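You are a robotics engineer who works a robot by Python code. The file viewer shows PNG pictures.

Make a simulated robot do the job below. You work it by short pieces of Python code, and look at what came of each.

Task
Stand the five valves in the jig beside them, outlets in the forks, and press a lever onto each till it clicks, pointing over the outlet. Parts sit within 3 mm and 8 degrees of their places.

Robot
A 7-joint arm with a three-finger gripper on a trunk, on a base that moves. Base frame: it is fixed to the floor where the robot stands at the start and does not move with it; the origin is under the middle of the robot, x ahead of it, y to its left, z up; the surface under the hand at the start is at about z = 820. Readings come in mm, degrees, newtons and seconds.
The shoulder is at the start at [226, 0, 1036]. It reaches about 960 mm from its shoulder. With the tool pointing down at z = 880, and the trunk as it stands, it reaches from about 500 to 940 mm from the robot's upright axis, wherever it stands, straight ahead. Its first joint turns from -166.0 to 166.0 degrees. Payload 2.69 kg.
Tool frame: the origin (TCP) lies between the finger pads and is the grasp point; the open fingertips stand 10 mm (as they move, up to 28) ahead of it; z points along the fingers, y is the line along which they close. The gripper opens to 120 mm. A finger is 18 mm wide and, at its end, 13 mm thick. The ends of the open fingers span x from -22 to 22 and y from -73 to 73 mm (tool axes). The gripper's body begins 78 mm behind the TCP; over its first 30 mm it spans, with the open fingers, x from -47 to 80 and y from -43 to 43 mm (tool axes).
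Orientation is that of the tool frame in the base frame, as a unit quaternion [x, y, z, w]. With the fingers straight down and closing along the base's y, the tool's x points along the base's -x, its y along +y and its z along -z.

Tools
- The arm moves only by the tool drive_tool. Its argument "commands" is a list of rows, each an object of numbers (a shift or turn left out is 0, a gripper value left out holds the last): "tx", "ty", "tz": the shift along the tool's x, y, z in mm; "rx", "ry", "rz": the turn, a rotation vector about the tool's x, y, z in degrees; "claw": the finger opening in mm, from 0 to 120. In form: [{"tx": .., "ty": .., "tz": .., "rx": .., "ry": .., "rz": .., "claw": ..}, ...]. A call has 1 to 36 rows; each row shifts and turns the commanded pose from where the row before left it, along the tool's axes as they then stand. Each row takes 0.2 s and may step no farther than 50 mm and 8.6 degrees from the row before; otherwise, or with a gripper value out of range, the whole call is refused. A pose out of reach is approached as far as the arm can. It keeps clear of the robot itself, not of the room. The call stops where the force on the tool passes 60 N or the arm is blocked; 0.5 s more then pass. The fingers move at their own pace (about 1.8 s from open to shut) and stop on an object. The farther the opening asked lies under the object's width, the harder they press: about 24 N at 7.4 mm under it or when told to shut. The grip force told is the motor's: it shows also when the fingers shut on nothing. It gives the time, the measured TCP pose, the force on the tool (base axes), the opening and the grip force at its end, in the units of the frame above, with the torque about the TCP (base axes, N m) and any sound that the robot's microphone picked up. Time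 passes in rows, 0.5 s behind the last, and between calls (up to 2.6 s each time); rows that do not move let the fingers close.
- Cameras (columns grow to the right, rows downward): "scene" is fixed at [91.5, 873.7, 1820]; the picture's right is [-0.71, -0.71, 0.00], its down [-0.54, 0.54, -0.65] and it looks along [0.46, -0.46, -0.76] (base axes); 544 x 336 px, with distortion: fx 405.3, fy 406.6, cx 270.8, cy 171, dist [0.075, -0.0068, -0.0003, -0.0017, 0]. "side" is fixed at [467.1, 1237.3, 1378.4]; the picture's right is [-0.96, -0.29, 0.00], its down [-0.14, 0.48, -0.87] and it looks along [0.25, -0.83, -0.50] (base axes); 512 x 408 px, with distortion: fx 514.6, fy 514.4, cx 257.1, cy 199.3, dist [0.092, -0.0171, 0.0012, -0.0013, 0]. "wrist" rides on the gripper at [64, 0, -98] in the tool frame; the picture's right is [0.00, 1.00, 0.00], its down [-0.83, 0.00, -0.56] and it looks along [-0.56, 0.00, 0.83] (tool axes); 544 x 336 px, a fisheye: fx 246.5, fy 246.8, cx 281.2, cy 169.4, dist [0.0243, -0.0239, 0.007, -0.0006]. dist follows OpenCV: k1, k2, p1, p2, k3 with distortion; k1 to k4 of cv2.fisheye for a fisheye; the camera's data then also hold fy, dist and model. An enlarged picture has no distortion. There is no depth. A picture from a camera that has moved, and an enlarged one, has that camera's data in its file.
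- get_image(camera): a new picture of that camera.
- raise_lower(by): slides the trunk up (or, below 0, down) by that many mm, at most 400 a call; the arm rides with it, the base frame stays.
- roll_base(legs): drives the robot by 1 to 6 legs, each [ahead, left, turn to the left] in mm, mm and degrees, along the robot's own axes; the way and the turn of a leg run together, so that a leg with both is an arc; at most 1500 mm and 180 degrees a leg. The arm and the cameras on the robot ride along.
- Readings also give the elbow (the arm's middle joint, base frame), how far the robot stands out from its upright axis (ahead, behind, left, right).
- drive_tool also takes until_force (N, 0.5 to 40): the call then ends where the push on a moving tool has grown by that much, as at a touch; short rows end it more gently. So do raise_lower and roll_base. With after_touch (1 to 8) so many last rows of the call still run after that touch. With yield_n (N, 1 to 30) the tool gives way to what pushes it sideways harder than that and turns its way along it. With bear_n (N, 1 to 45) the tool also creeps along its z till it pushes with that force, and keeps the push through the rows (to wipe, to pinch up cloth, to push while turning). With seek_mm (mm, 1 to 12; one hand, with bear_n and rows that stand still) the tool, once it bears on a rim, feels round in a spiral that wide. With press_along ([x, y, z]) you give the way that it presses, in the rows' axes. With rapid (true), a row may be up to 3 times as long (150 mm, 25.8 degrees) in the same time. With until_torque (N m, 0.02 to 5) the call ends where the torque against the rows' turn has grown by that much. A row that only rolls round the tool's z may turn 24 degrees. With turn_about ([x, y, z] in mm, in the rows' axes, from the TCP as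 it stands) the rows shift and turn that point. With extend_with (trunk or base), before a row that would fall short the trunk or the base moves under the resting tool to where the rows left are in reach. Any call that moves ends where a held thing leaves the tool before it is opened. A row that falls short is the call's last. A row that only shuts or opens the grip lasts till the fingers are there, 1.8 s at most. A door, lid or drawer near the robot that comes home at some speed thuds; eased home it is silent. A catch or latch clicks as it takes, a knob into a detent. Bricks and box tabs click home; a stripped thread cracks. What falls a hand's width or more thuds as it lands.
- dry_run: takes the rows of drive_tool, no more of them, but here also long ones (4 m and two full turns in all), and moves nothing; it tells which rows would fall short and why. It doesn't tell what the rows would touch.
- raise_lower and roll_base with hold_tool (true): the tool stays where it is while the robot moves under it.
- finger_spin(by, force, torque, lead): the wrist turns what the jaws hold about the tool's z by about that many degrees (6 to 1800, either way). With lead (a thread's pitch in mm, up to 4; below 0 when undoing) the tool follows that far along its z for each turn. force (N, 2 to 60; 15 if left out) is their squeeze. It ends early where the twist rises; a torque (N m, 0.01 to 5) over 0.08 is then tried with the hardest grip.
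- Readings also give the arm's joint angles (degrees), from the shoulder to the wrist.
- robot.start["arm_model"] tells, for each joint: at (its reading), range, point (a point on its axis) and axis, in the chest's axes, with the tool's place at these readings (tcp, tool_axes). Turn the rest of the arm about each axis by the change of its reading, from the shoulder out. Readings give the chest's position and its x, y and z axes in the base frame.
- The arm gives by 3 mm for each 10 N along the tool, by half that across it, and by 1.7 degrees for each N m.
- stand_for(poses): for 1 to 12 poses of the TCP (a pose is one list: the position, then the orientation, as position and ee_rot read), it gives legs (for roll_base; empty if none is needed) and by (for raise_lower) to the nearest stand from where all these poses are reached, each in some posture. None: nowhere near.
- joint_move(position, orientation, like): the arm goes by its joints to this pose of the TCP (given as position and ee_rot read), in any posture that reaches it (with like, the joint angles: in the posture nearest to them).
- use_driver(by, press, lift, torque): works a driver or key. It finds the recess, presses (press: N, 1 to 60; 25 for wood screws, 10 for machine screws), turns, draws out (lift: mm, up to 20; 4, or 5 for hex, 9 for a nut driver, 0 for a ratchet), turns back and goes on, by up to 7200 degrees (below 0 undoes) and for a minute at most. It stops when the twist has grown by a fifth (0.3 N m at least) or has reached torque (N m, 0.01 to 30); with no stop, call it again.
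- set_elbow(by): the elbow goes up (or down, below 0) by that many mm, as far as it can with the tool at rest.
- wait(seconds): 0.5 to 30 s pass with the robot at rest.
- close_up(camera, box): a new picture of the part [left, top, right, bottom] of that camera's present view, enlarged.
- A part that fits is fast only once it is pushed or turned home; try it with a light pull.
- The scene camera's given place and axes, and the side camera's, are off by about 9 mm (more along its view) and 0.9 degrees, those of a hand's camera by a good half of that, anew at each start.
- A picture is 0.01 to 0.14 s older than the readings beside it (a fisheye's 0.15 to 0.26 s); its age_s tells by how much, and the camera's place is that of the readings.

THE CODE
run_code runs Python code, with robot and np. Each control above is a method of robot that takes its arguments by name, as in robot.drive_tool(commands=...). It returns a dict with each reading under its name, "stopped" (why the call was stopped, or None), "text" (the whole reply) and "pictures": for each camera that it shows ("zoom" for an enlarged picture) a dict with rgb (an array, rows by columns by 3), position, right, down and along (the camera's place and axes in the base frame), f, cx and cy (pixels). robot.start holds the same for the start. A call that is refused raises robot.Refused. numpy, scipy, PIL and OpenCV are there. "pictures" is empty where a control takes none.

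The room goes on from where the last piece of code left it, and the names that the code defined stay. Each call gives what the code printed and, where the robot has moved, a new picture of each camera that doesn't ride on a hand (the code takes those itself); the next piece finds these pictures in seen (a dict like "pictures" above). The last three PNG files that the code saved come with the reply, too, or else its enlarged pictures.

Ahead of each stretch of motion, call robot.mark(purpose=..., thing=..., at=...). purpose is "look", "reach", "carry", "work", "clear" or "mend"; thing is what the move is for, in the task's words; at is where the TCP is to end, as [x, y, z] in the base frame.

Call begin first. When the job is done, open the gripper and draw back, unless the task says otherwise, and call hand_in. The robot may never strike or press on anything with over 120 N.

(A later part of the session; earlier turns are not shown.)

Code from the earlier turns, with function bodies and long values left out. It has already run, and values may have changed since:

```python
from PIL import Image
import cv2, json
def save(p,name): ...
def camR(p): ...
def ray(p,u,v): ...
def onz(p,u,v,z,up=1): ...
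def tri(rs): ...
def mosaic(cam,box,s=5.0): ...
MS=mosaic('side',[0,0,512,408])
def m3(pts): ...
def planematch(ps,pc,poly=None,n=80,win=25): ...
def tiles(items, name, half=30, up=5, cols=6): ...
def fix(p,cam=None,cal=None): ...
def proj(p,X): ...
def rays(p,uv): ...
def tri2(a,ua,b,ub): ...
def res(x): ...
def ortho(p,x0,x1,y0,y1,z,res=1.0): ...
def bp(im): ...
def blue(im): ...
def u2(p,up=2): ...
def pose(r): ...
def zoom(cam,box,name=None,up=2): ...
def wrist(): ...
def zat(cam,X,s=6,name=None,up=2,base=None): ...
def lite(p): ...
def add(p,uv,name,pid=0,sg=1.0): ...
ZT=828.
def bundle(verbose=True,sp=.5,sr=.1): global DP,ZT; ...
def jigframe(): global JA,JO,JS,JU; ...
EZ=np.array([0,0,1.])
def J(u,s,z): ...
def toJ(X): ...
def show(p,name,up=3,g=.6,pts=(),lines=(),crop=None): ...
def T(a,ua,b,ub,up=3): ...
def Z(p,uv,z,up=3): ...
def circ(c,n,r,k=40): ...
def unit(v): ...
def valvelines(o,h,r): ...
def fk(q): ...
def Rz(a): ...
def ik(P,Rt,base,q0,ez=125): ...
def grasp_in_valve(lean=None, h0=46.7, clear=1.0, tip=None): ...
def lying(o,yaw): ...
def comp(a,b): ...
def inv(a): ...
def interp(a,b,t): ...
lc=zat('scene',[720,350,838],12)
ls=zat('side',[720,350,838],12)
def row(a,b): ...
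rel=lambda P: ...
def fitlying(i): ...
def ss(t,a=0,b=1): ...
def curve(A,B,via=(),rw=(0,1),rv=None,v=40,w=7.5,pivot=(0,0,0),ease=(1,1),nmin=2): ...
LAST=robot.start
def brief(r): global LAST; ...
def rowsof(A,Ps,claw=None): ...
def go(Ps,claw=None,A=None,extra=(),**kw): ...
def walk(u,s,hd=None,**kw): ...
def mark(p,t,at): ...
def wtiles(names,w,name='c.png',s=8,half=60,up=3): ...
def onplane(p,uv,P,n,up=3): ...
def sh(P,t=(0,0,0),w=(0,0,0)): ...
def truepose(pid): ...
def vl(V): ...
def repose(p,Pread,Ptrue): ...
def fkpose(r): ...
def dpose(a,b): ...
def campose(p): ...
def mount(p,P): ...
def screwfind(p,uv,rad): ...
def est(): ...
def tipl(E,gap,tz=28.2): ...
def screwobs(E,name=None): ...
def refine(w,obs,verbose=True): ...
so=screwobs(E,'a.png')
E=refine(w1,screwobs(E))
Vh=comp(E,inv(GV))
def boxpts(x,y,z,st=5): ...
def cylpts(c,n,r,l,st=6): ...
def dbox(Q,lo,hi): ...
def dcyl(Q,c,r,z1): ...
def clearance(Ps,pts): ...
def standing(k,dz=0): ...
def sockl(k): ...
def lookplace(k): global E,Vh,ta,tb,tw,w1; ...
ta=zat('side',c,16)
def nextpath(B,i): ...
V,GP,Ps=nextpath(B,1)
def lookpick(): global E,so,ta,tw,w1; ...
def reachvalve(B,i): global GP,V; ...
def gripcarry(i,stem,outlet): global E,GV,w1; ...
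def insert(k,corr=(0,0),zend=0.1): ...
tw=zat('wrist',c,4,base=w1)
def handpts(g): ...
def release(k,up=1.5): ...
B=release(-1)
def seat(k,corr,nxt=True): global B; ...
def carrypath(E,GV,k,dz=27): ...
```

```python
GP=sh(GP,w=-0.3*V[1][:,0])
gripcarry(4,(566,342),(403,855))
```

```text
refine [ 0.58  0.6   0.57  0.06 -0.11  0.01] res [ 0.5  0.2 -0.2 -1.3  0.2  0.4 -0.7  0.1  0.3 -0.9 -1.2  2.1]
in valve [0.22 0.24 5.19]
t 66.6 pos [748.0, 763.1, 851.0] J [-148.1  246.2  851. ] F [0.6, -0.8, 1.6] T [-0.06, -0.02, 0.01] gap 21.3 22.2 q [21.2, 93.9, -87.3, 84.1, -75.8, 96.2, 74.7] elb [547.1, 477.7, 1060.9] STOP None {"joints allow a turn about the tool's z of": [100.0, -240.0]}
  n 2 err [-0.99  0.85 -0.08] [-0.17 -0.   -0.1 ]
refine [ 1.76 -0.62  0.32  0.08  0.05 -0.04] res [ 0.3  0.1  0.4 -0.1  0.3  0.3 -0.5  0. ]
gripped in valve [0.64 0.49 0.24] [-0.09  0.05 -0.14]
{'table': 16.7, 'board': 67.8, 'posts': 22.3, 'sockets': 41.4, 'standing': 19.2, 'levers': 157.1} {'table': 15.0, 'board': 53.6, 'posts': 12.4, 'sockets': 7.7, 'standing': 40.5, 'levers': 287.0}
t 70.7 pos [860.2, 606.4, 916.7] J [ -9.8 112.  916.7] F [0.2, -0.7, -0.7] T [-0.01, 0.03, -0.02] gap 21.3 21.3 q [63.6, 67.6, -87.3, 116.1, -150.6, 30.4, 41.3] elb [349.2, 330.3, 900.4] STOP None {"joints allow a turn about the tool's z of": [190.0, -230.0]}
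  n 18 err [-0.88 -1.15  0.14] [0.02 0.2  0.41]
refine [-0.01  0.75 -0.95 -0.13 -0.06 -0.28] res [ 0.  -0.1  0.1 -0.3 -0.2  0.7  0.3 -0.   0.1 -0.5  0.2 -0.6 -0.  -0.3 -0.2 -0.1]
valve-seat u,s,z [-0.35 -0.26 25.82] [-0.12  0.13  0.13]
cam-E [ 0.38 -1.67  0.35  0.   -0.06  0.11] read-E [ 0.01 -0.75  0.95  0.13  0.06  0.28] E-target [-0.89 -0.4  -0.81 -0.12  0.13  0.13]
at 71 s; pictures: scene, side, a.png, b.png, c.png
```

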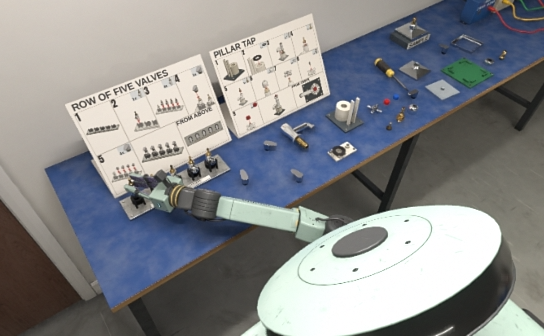

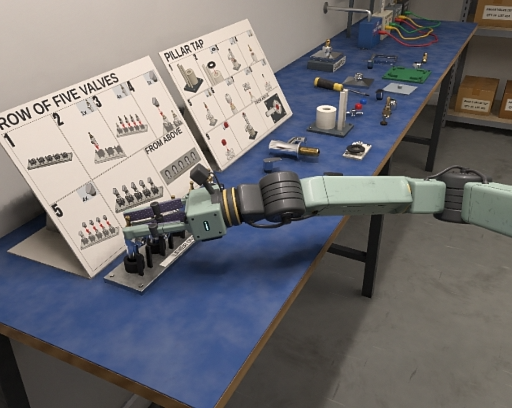

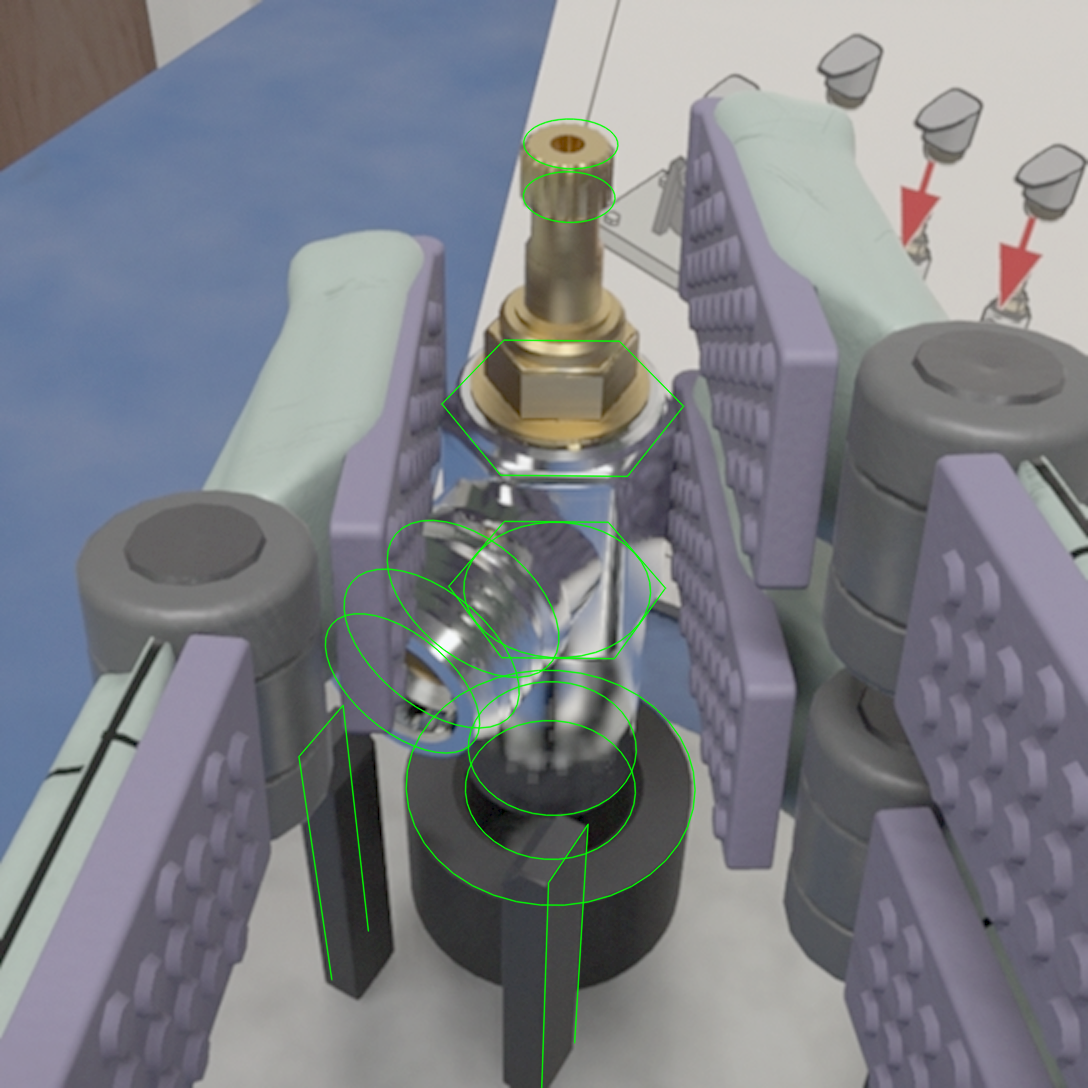

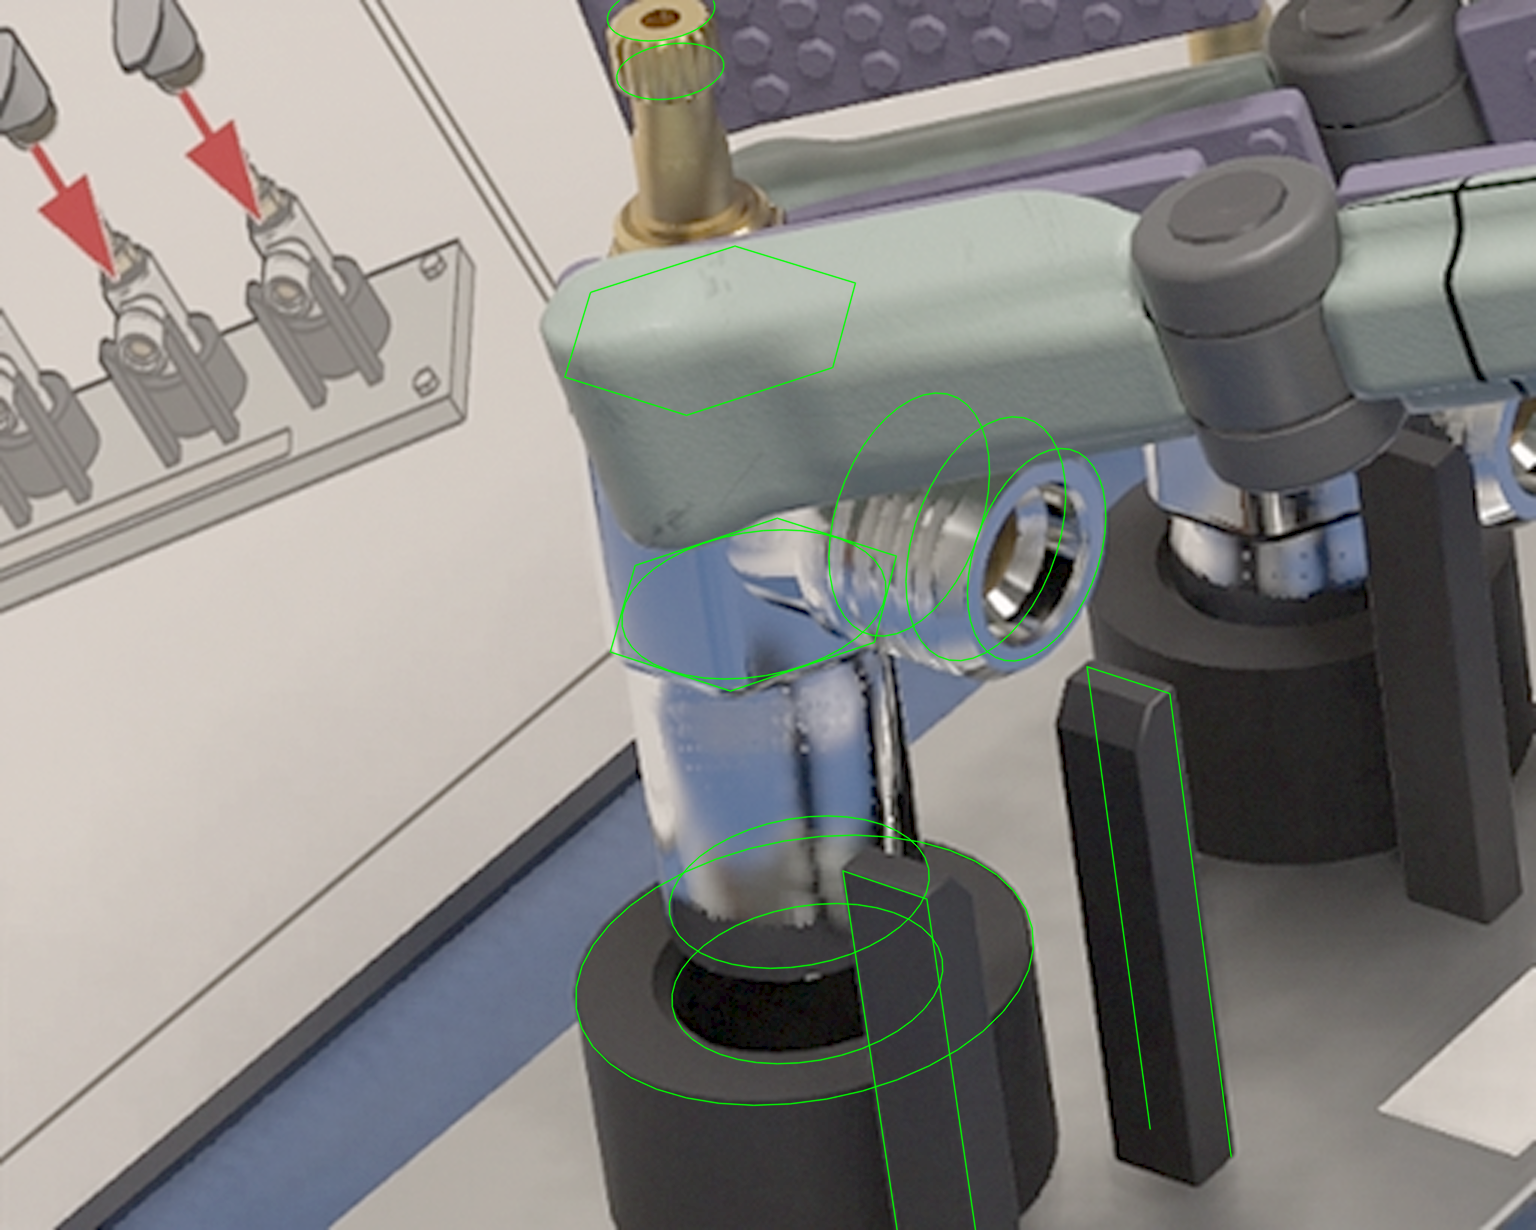

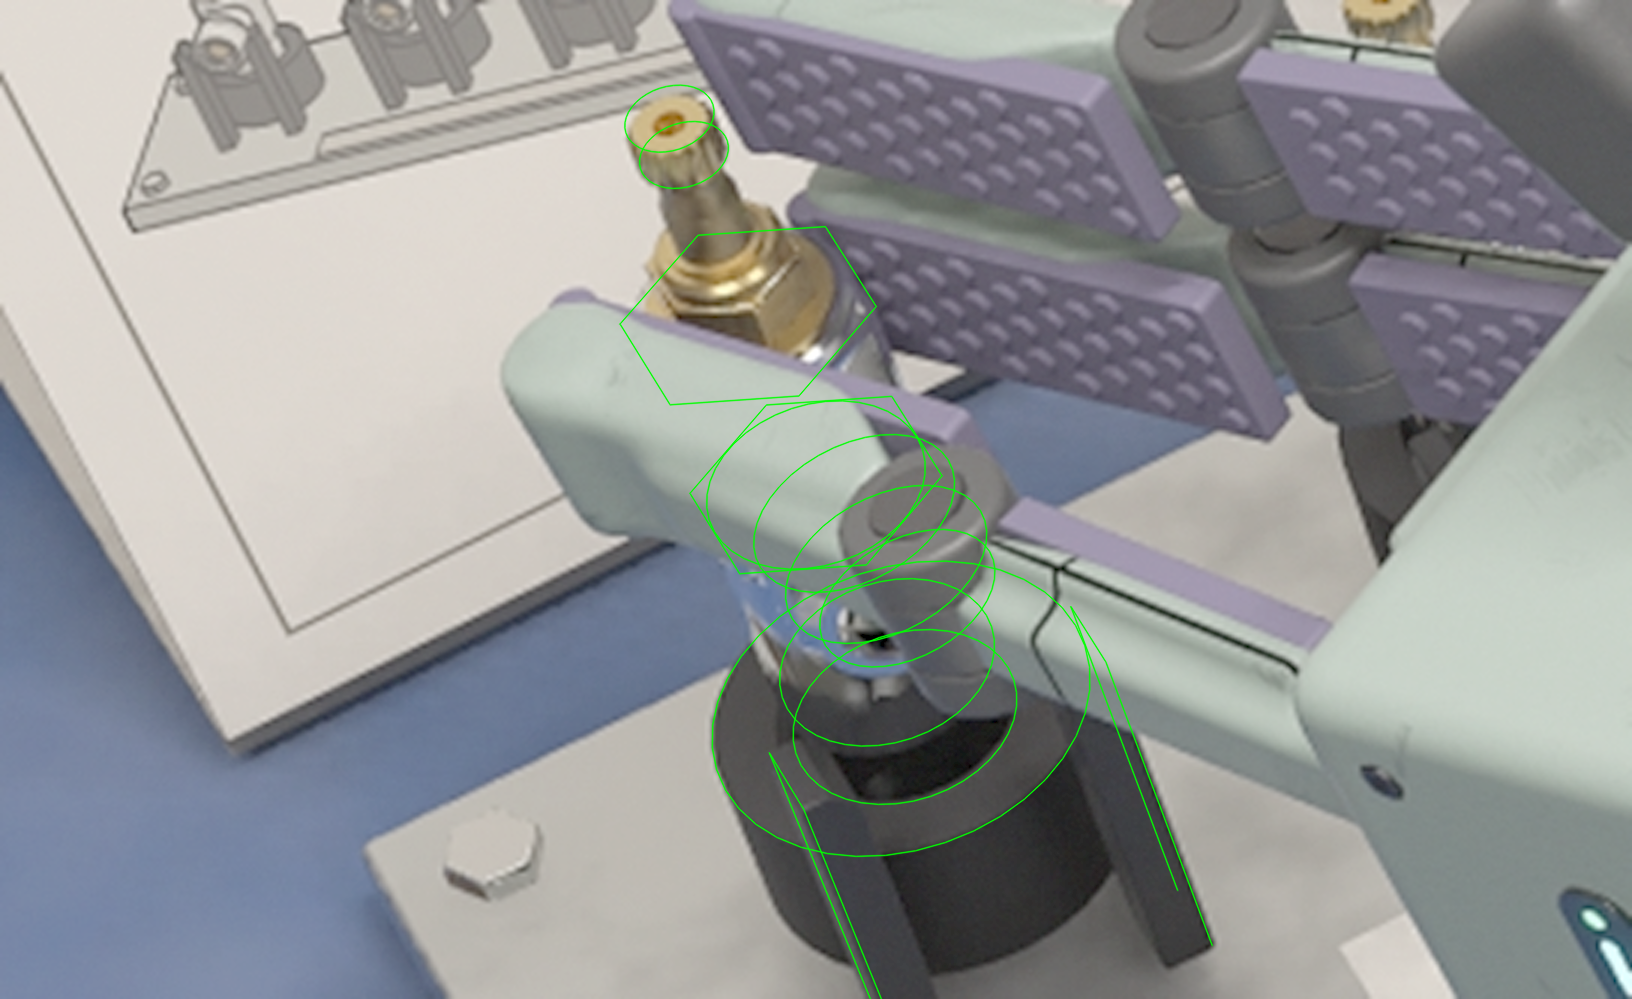

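```python
r=insert(2,(0.5,0.1),zend=1.6); lookplace(2); dz=Vh[0][2]-standing(2)[0][2]
if r['stopped'] is None and dz<3.5:
    B=release(2,0.8)
    LZ={}
    for i,c in {0:J(-100,-185,840),1:J(-25,-300,840),2:J(-190,-305,840),3:np.array([565,-405,840]),4:np.array([635,-745,840])}.items():
        LZ[i]=(zat('side',c,14 if i<3 else 20),zat('scene',c,14 if i<3 else 18))
    Image.fromarray(np.vstack([np.hstack([show(LZ[i][0],None,1,.7)[:,96:416] for i in range(5)]),np.hstack([show(LZ[i][1],None,1,.7)[:,112:432] for i in range(5)])])).save('a.png')
    show(zat('side',standing(0,40)[0],3),'c.png',2,.7)
```

```text
t 73.0 pos [860.2, 606.1, 892.9] J [ -9.7 111.7 892.9] F [0.5, -0.1, -0.7] T [-0.04, -0.02, 0.02] gap 21.3 22.0 q [64.1, 59.6, -86.1, 115.1, -149.1, 31.0, 31.8] elb [338.6, 345.9, 857.8] STOP None {"joints allow a turn about the tool's z of": [190.0, -230.0]}
  n 11 err [ 0.29 -1.16  1.44] [ 0.23 -0.18  0.23]
refine [-0.16  0.72 -1.74 -0.18 -0.04 -0.11] res [-0.2 -0.1  0.2 -0.5 -0.4  0.6  0.5  0.   0.1 -0.3 -0.1 -0.5 -0.2 -0.2 -0.2  0.1]
valve-seat u,s,z [-0.09 -0.37  1.39] [ 0.05 -0.23  0.12]
t 74.8 pos [841.1, 600.1, 916.4] J [-27.4 102.4 916.4] F [0.6, -0.9, -0.3] T [-0.02, -0.03, 0.02] gap 35.0 0.1 q [66.7, 61.4, -85.0, 119.2, -146.3, 33.3, 32.0] elb [329.6, 333.9, 868.5] STOP None {"joints allow a turn about the tool's z of": [190.0, -230.0]}
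at 75 s; pictures: scene, side, b.png, a.png, c.png
```

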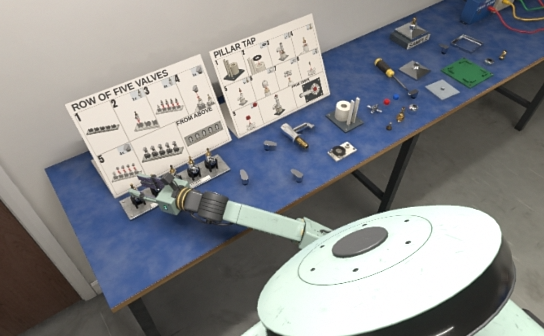

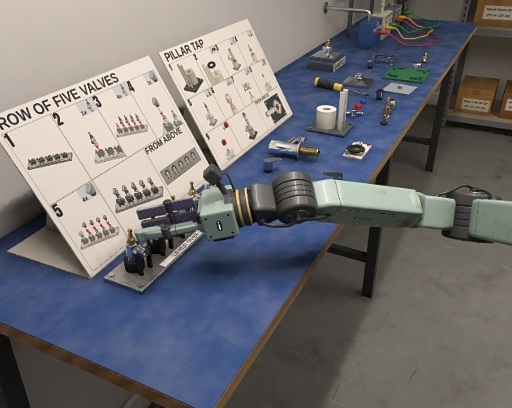

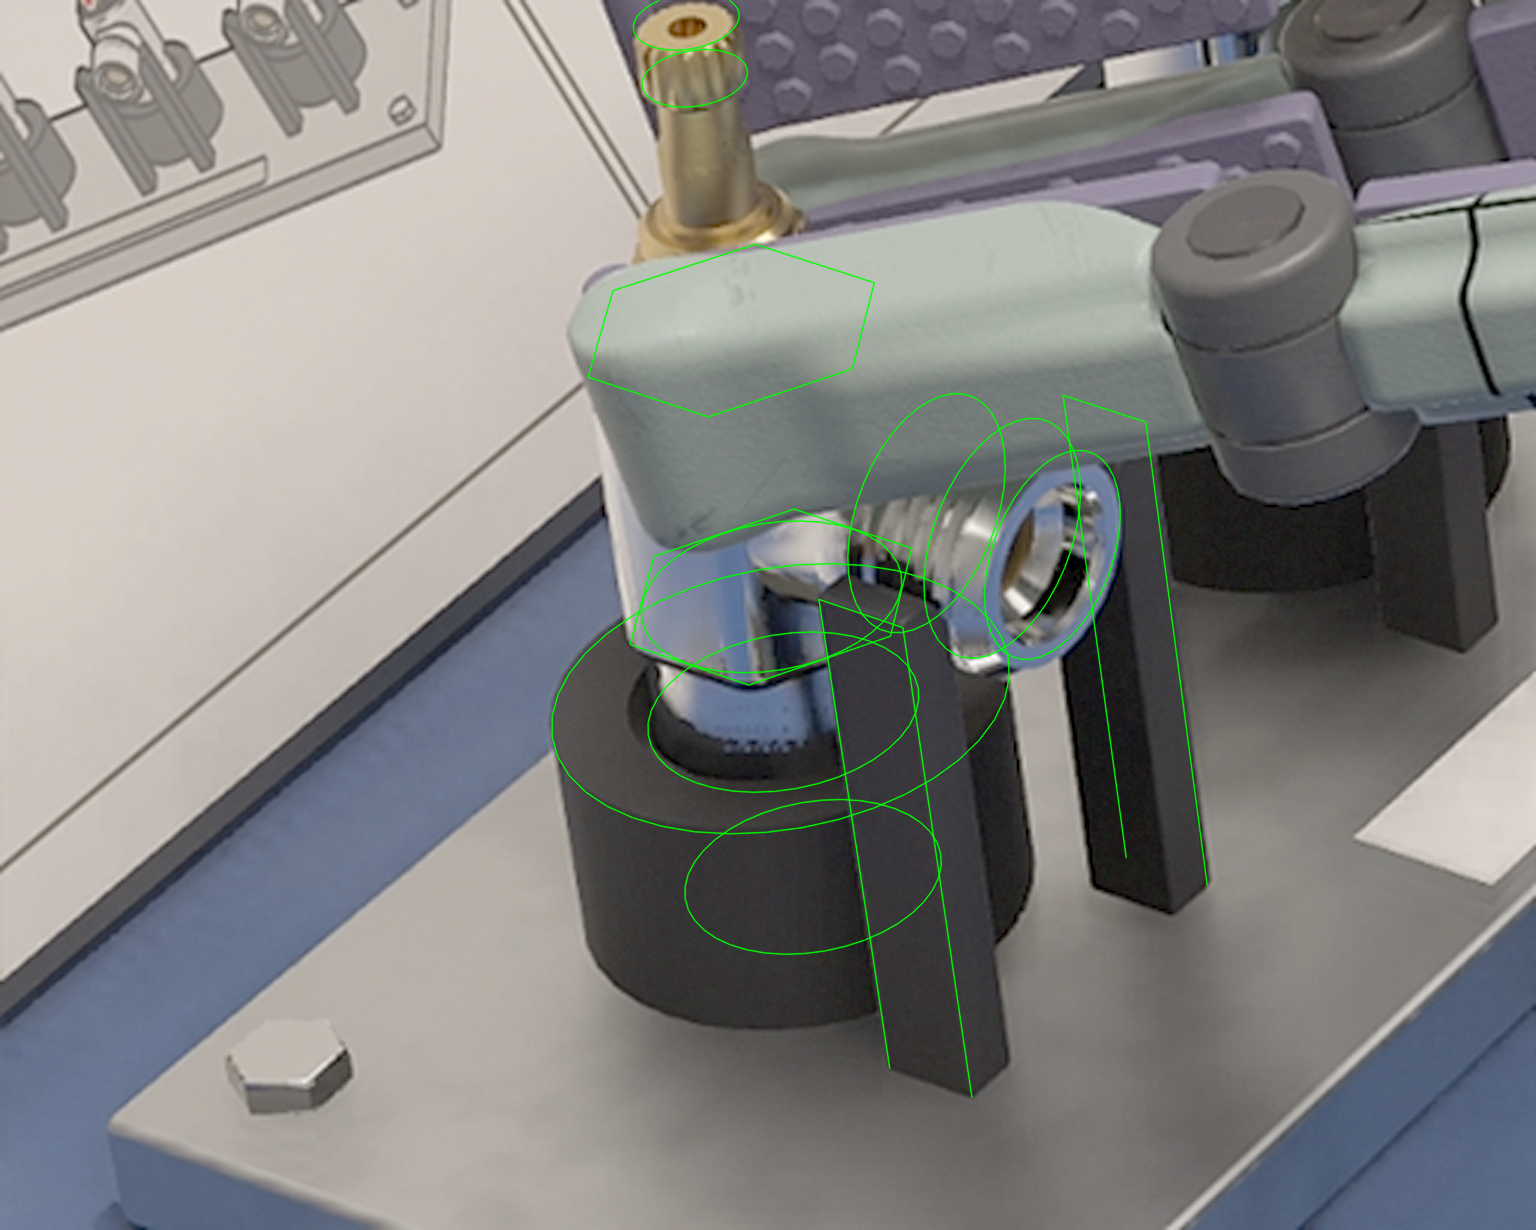

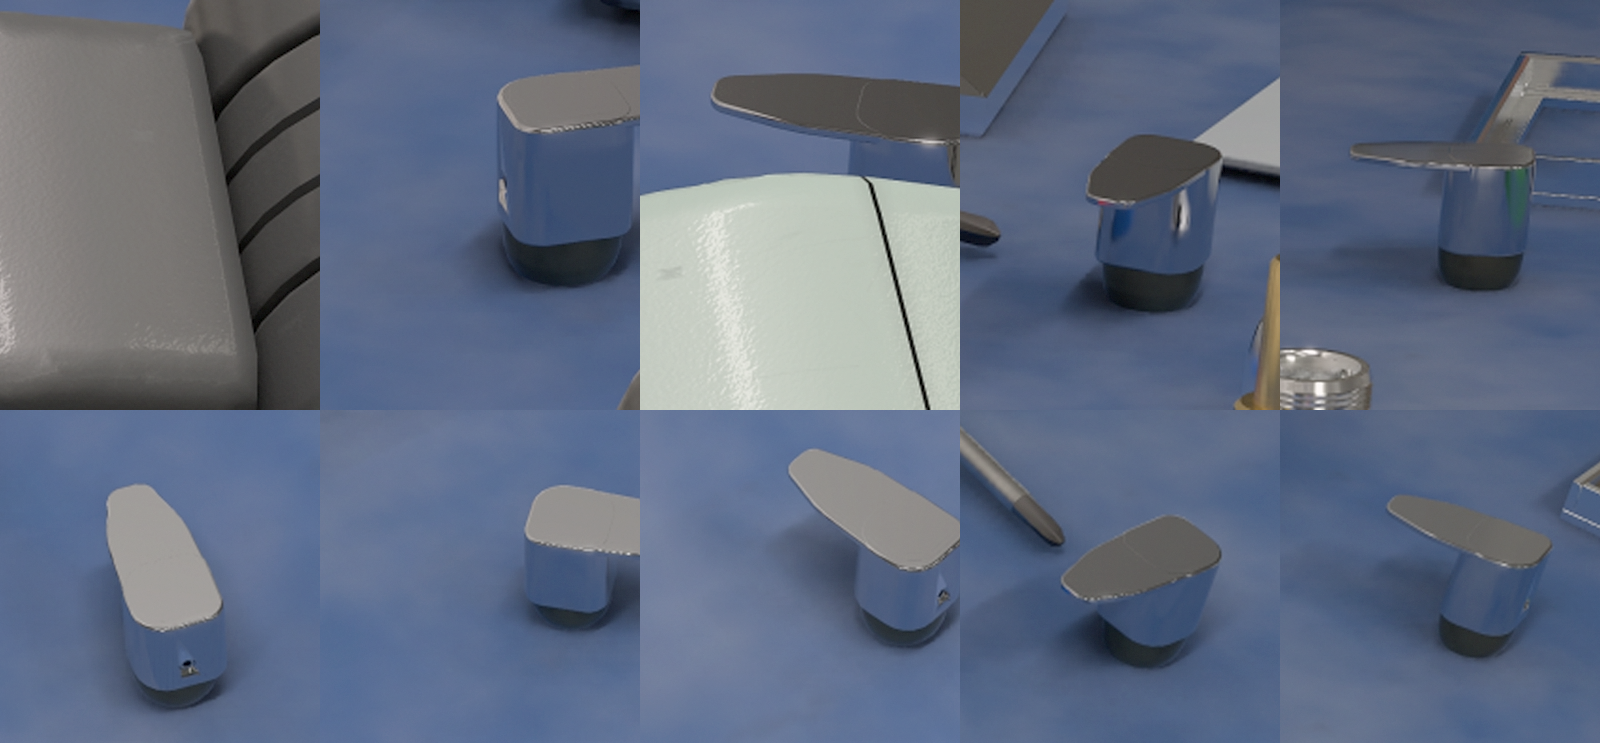

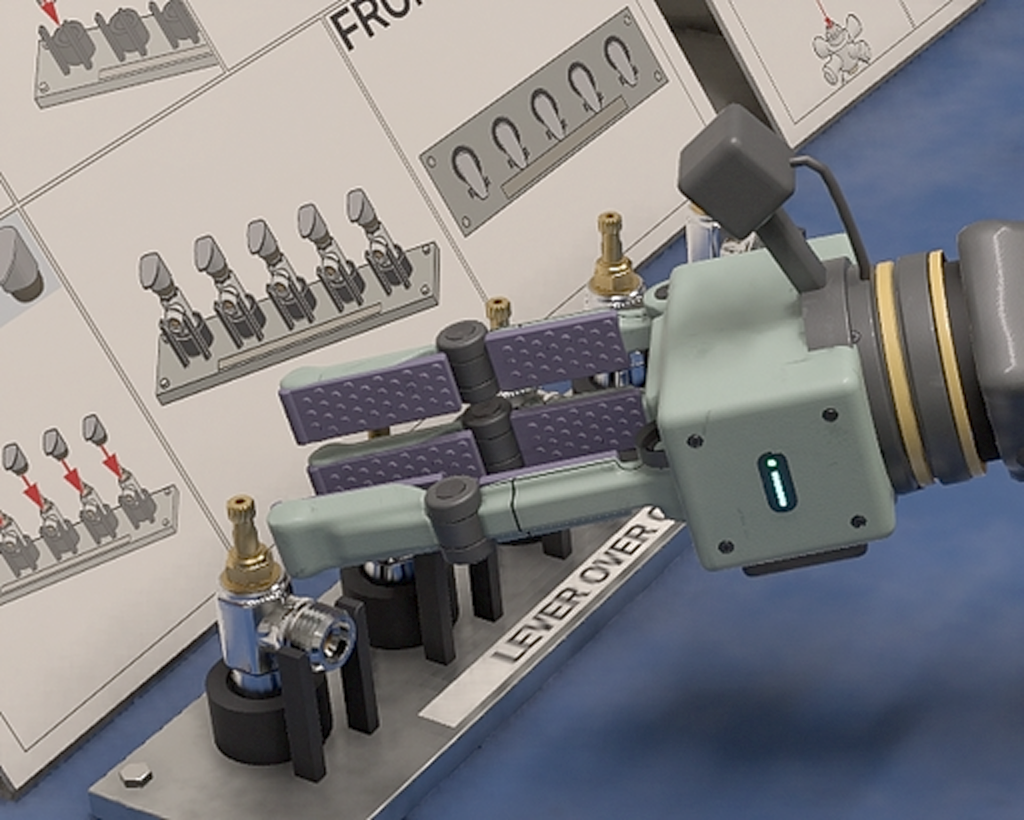

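```python
def orthoF(p,F,x0,x1,y0,y1,z,res=.1):
    xs=np.arange(x0,x1,res); ys=np.arange(y1,y0,-res); Xg,Yg=np.meshgrid(xs,ys)
    uv=proj(fix(p),F[0]+np.c_[Xg.ravel(),Yg.ravel(),np.full(Xg.size,z)]@F[1].T).reshape(*Xg.shape,2).astype(np.float32)
    return cv2.remap(p['rgb'],uv[...,0],uv[...,1],cv2.INTER_CUBIC)
def gridimg(im,x0,y1,res=.1):
    im=(255*(im/255.)**.7).astype(np.uint8)
    for x in np.arange(np.ceil(x0/5)*5,x0+im.shape[1]*res,5):
        for y in np.arange(np.floor(y1/5)*5,y1-im.shape[0]*res,-5): cv2.drawMarker(im,(int(round((x-x0)/res)),int(round((y1-y)/res))),(255,0,0) if x*y else (0,255,0),0,7,1)
    return im
F0=(J(-108,-180,ZT),Rz(-24))
Image.fromarray(np.hstack([gridimg(orthoF(p,F0,-18,42,-18,18,30,.08),-18,18,.08) for p in(ls,lc)])).save('a.png')
show(ls,'b.png',3,.6);
```

```text
at 75 s; pictures: a.png, b.png
```

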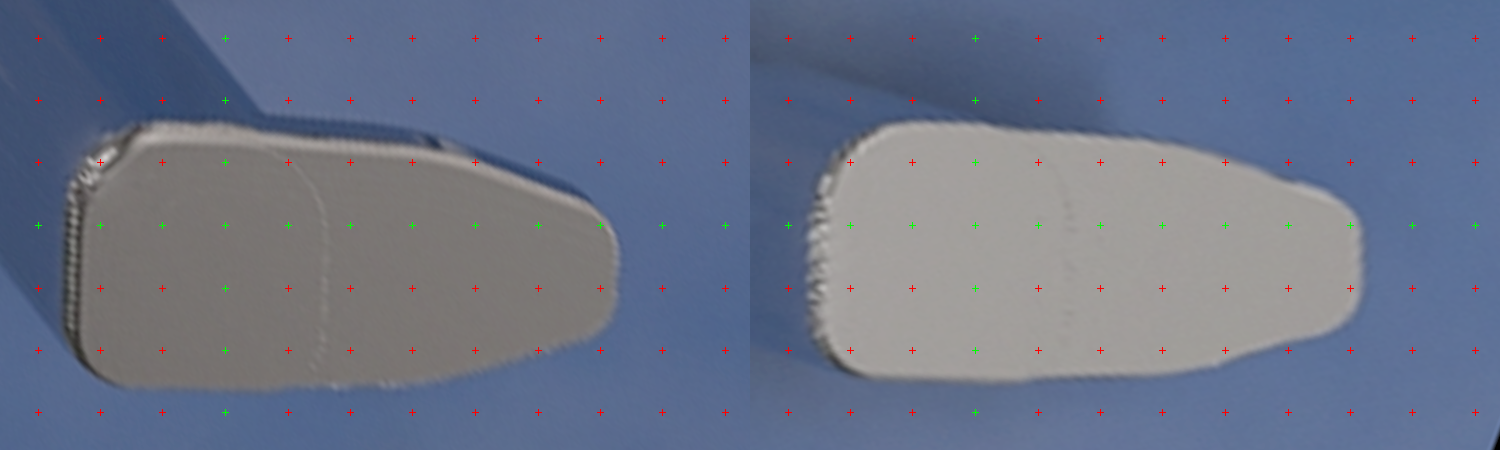

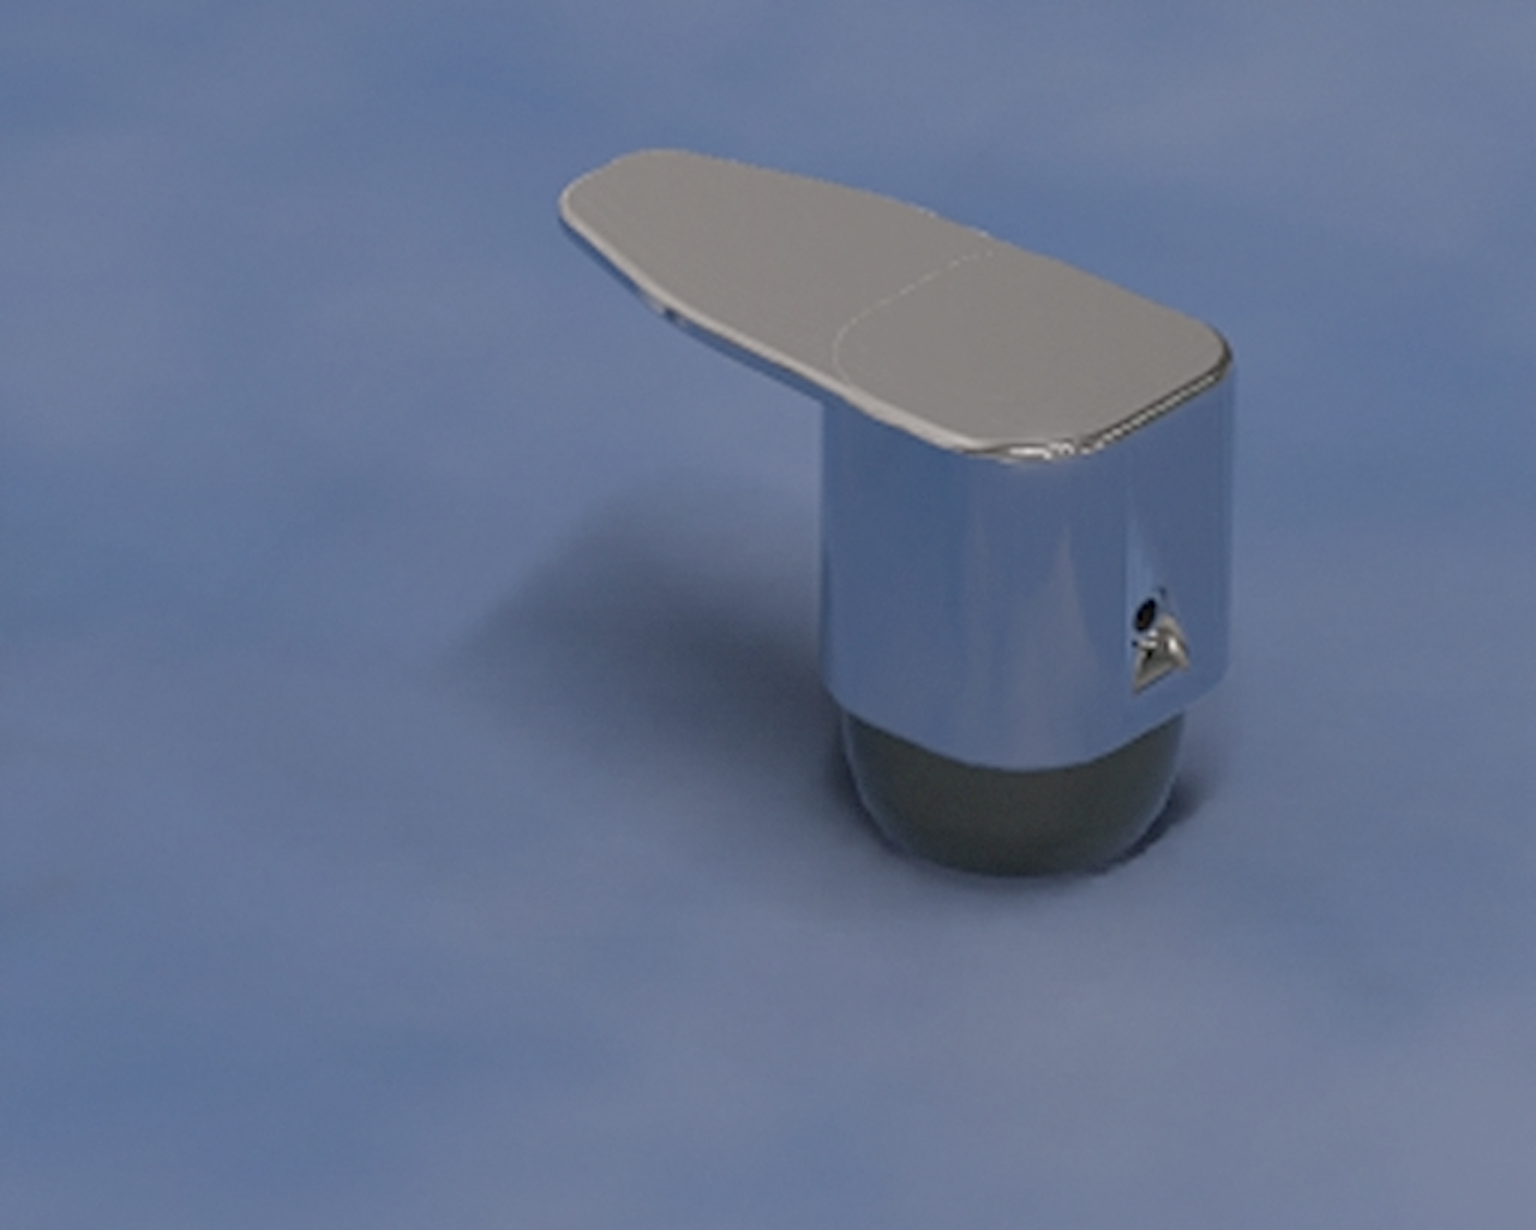

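```python
from scipy.ndimage import map_coordinates
from scipy.optimize import minimize
half=[(-10.3,0),(-10.3,4.3)]+[(-4.3-6*np.cos(t),4.3+6*np.sin(t)) for t in np.radians([15,30,45,60,75,90])]+[(4.3,10.2),(10,9.85),(16.5,9.4),(20,8.7),(26,6.85),(31,5.3),(32.7,4),(33.4,2.2),(33.4,0)]
OUT=np.array(half+[(x,-y) for x,y in half[::-1][1:]]); LH=30.5
cl=np.r_[0,np.cumsum(np.linalg.norm(np.diff(OUT,axis=0),axis=1))]; tt=np.arange(0,cl[-1],1.)
OP=np.c_[np.interp(tt,cl,OUT[:,0]),np.interp(tt,cl,OUT[:,1])]; tg_=np.roll(OP,-1,0)-np.roll(OP,1,0); ON=np.c_[-tg_[:,1],tg_[:,0]]/np.linalg.norm(tg_,axis=1)[:,None]
def ll(F):
    hub=np.array([(sx*4.3+6*np.cos(t),sy*4.3+6*np.sin(t),8) for q,(sx,sy) in enumerate([(1,1),(-1,1),(-1,-1),(1,-1)]) for t in np.radians(np.arange(0,91,15)+90*q)])
    return [F[0]+np.c_[OUT,np.full(len(OUT),LH)]@F[1].T,F[0]+np.vstack([hub,hub[:1]])@F[1].T,circ(F[0],F[1][:,2],8)]
def fitlever(pics,x0):
    x=np.array(x0,float)
    for d in (4,2,1,.5):
        ims=[]
        for p in pics:
            im=p['rgb'].astype(np.float32); k=p['f']/np.linalg.norm(p['position']-np.r_[x[:2],850])
            ims.append((fix(p),cv2.GaussianBlur(np.clip((im[...,2]-im[...,0])/(im[...,2]+im[...,0]+1),0,.25),(0,0),d*k*.5)))
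        def f(x):
            s=0
            for q,b in ims:
                for sg in(1,-1):
                    uv=proj(q,np.r_[x[:2],ZT]+np.c_[OP+sg*d*ON*.6,np.full(len(OP),LH-.3)]@Rz(x[2]).T); s-=sg*map_coordinates(b,uv.T[::-1],order=1,mode='nearest').mean()
            return s
        x=minimize(f,x,method='Nelder-Mead',options=dict(initial_simplex=x+np.vstack([np.zeros(3),np.diag([d,d,3*d])]),xatol=.01,fatol=1e-6)).x
    return x
LP={}
for i,(uv,tip) in enumerate([((175,595),(128,492)),((570,517),(690,525)),((920,538),(800,458)),((1175,547),(1070,578)),((1505,543),(1395,503))]):
    p=LZ[i][1]; a,b=Z(p,[(uv[0]-320*i+112,uv[1]-410),(tip[0]-320*i+112,tip[1]-410)],ZT+LH,1); x0=[a[0],a[1],np.degrees(np.arctan2(*(b-a)[1::-1]))]
    p=zat('scene',a,14); LZ[i]=(LZ[i][0],p)
    x=fitlever([p],x0); x2=fitlever([MS],x); x3=fitlever([p,MS],x); print(i,x,x2,x3,toJ(np.r_[x3[:2],0])); LP[i]=(np.r_[x3[:2],ZT],Rz(x3[2]))
Image.fromarray(np.hstack([show(LZ[i][1],None,1,.7,lines=ll(LP[i]))[:,112:432] for i in range(5)])).save('a.png'); show(ls,'b.png',2,.6,lines=ll(LP[0]))
LEV={i:tuple(toJ(LP[i][0]+LP[i][1]@[9,0,0])[:2]) for i in range(5)}
def GL(side,tipz=9.5): return np.array([0,0,tipz+28.2]),np.c_[[side,0,0],[0,-side,0],[0,0,-1.]]   # side=+1: camera over the paddle
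def leverseat(k,h): return standing(k,h)[0],Rz(JA+180)
b=list(J(-740,-130,0)[:2])+[JA]
for nm,P in [('L1',comp(LP[1],GL(-1))),('k2',comp(leverseat(2,65),GL(-1))),('L0',comp(LP[0],GL(1))),('k1',comp(leverseat(1,65),GL(1))),('L2',comp(LP[2],GL(-1))),('k0',comp(leverseat(0,65),GL(-1)))]:
    best=min((ik(*P,b,np.array([45,105,-90,100,-68,92,j7])) for j7 in(-120,40)),key=lambda s:s[1]); print(nm,best[0].round(0),round(best[1],1))
```

```text
0 [708.21 335.6  -25.34] [708.35 335.43 -25.04] [708.27 335.54 -25.24] [-110.97 -181.57    0.  ]
1 [ 764.57  179.65 -146.28] [ 764.97  179.24 -145.87] [ 764.67  179.65 -146.32] [ -27.69 -324.91    0.  ]
2 [593.18 207.39   3.01] [593.44 207.43   2.72] [593.29 207.41   2.94] [-201.27 -328.15    0.  ]
3 [ 557.83 -412.72   75.48] [ 557.64 -412.08   73.78] [ 557.8  -412.65   75.29] [-125.63 -944.61    0.  ]
4 [ 625.31 -758.35    7.38] [ 625.34 -756.55    7.31] [ 625.33 -758.3     7.29] [    2.44 -1272.68     0.  ]
L1 [ 71. 107. -97.  98. -73.  81. -19.] 0.0
k2 [ 15. 110. -94.  80. -69.  89.  64.] 0.0
L0 [ 69. 110. -92. 122. -74.  78.  66.] 0.0
k1 [  25.  110.  -92.   86.  -70.   90. -118.] 0.0
L2 [  98.  108.  -89.  129.  -75.   80. -164.] 0.0
k0 [ 33. 110. -91.  91. -70.  89.  57.] 0.0
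at 75 s; pictures: a.png, b.png
```

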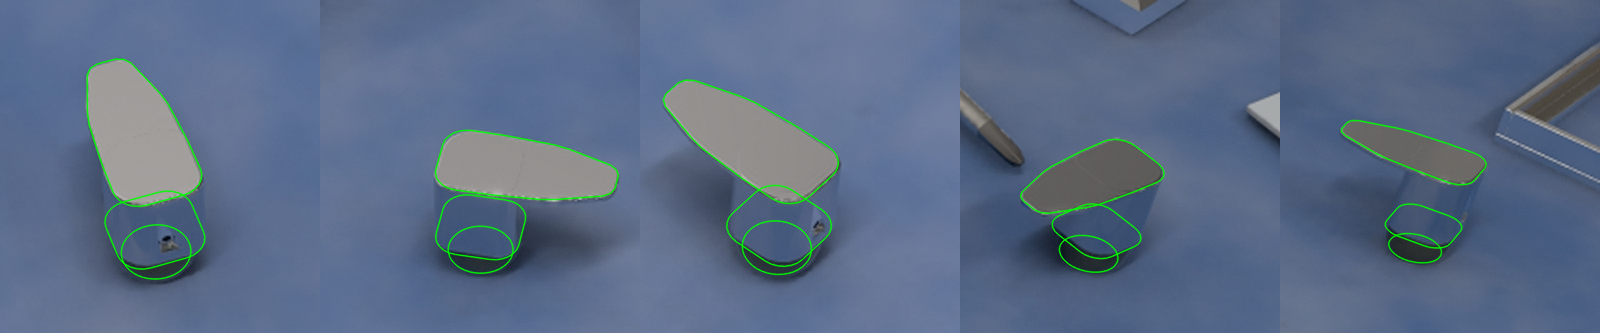

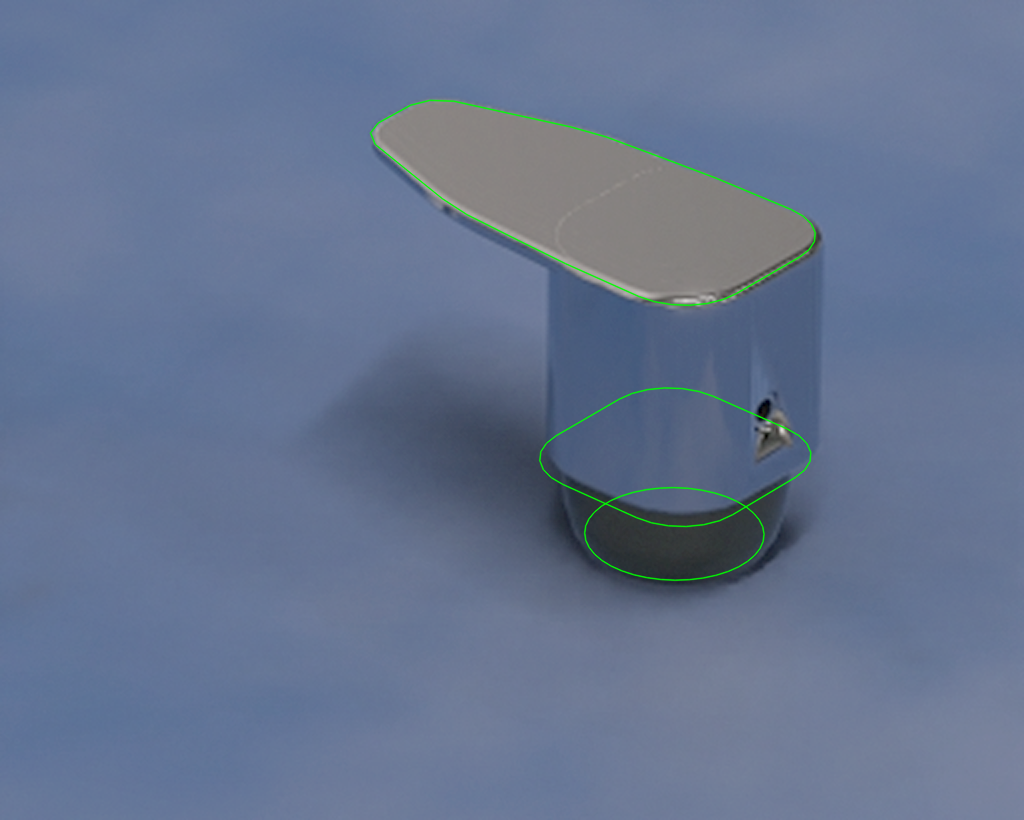

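```python
OUT=OUT+[.55,0]; OP=OP+[.55,0]
for i in LP: LP[i]=sh(LP[i],(-.55,0,0))
def ll(F):
    hub=np.array([(sx*4.3+6*np.cos(t),sy*4.3+6*np.sin(t),9.2) for q,(sx,sy) in enumerate([(1,1),(-1,1),(-1,-1),(1,-1)]) for t in np.radians(np.arange(0,91,15)+90*q)])
    return [F[0]+np.c_[OUT,np.full(len(OUT),LH)]@F[1].T,F[0]+np.vstack([hub,hub[:1]])@F[1].T,circ(F[0],F[1][:,2],8.4)]
def GL(side,tipz=10.5): return np.array([0,0,tipz+28.2]),np.c_[[side,0,0],[0,-side,0],[0,0,-1.]]
E,w1=est(); E=refine(w1,screwobs(E))
GP=comp(LP[1],GL(-1)); step=J(-740,-130,0)-np.r_[LAST['robot x, y, heading'][:2],0]
H=sh(GP,w=55*EZ-step)
Ps=curve(E,H,via=[sh(E,(0,0,-40),w=(0,0,55))[0],H[0]+90*JS+50*EZ],rw=(0,.9),v=38,w=7.8); print(len(Ps),clearance([E]+Ps+[sh(H,w=step)],handpts(35)))
mark('reach','first lever',GP[0]); go(Ps,A=E); walk(-740,-130)
E,w1=est(); E=refine(w1,screwobs(E)); print(dpose(E,GP))
def lookleverpick(i):
    global E,w1,tw,ta,so
    E,w1=est(); so=screwobs(E); E=refine(w1,so); print(dpose(E,GP),'in lever',LP[i][1].T@(E[0]-GP[0]))
    tw=zat('wrist',LP[i][0]+LP[i][1]@[5,0,22],3.5,base=w1); show(mount(tw,E),'a.png',2,.6,lines=ll(LP[i]))
sa=zat('side',standing(0,50)[0],3.6); sb=zat('scene',standing(0,50)[0],4.5); L=sum([vl(standing(k))[2:3]+vl(standing(k))[-1:] for k in range(-2,3)],[])
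show(sa,'b.png',3,.7,lines=L); show(sb,'c.png',3,.7,lines=L)
lookleverpick(1)
```

```text
refine [ 0.35 -0.22 -1.1  -0.15 -0.01 -0.16] res [-0.1 -0.1  0.2 -0.4 -0.2  0.5  0.8  0.1 -0.2 -0.4 -0.1 -0.4 -0.2 -0.2 -0.3  0. ]
15 {'table': 65.4, 'board': 83.4, 'posts': 21.3, 'sockets': 43.7, 'standing': 11.6, 'levers': 34.4}
t 78.2 pos [662.6, 361.1, 913.4] J [-160.5 -164.6  913.4] F [0.4, 0.0, -0.2] T [0.02, 0.0, 0.0] gap 35.0 0.1 q [71.6, 107.2, -88.7, 96.3, -72.5, 89.3, -19.0] elb [304.4, 301.6, 1140.9] STOP None {"joints allow a turn about the tool's z of": [140.0, -150.0]}
  n 15 err [-0.91  0.29  1.  ] [ 0.22  0.07 -0.07]
t 80.3 pos [764.8, 186.1, 911.2] J [ -28.7 -318.5  911.2] F [-0.5, 0.1, 0.0] T [0.02, -0.02, -0.03] gap 35.0 0.1 q [71.6, 107.3, -88.7, 96.4, -72.6, 89.3, -19.0] elb [409.6, 127.1, 1141.1] STOP None {}
[102.6, 502.6, -10.0]
refine [ 0.11 -0.34  0.49  0.07 -0.    0.04] res [ 0.8  0.5  0.2  0.5  0.9  1.   0.2  0.4 -0.1 -1.  -0.5 -1.2  0.1 -0.1 -1.2 -0.5]
[-0.21  5.8  54.29  0.29  0.06  0.19]
refine [ 0.11 -0.34  0.49  0.07 -0.    0.04] res [ 0.8  0.5  0.3  0.5  0.9  1.   0.2  0.4 -0.1 -1.  -0.5 -1.2  0.2 -0.2 -1.2 -0.5]
[-0.21  5.8  54.29  0.29  0.06  0.19] in lever [-3.04 -4.95 54.29]
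at 80 s; pictures: scene, side, b.png, c.png, a.png
```

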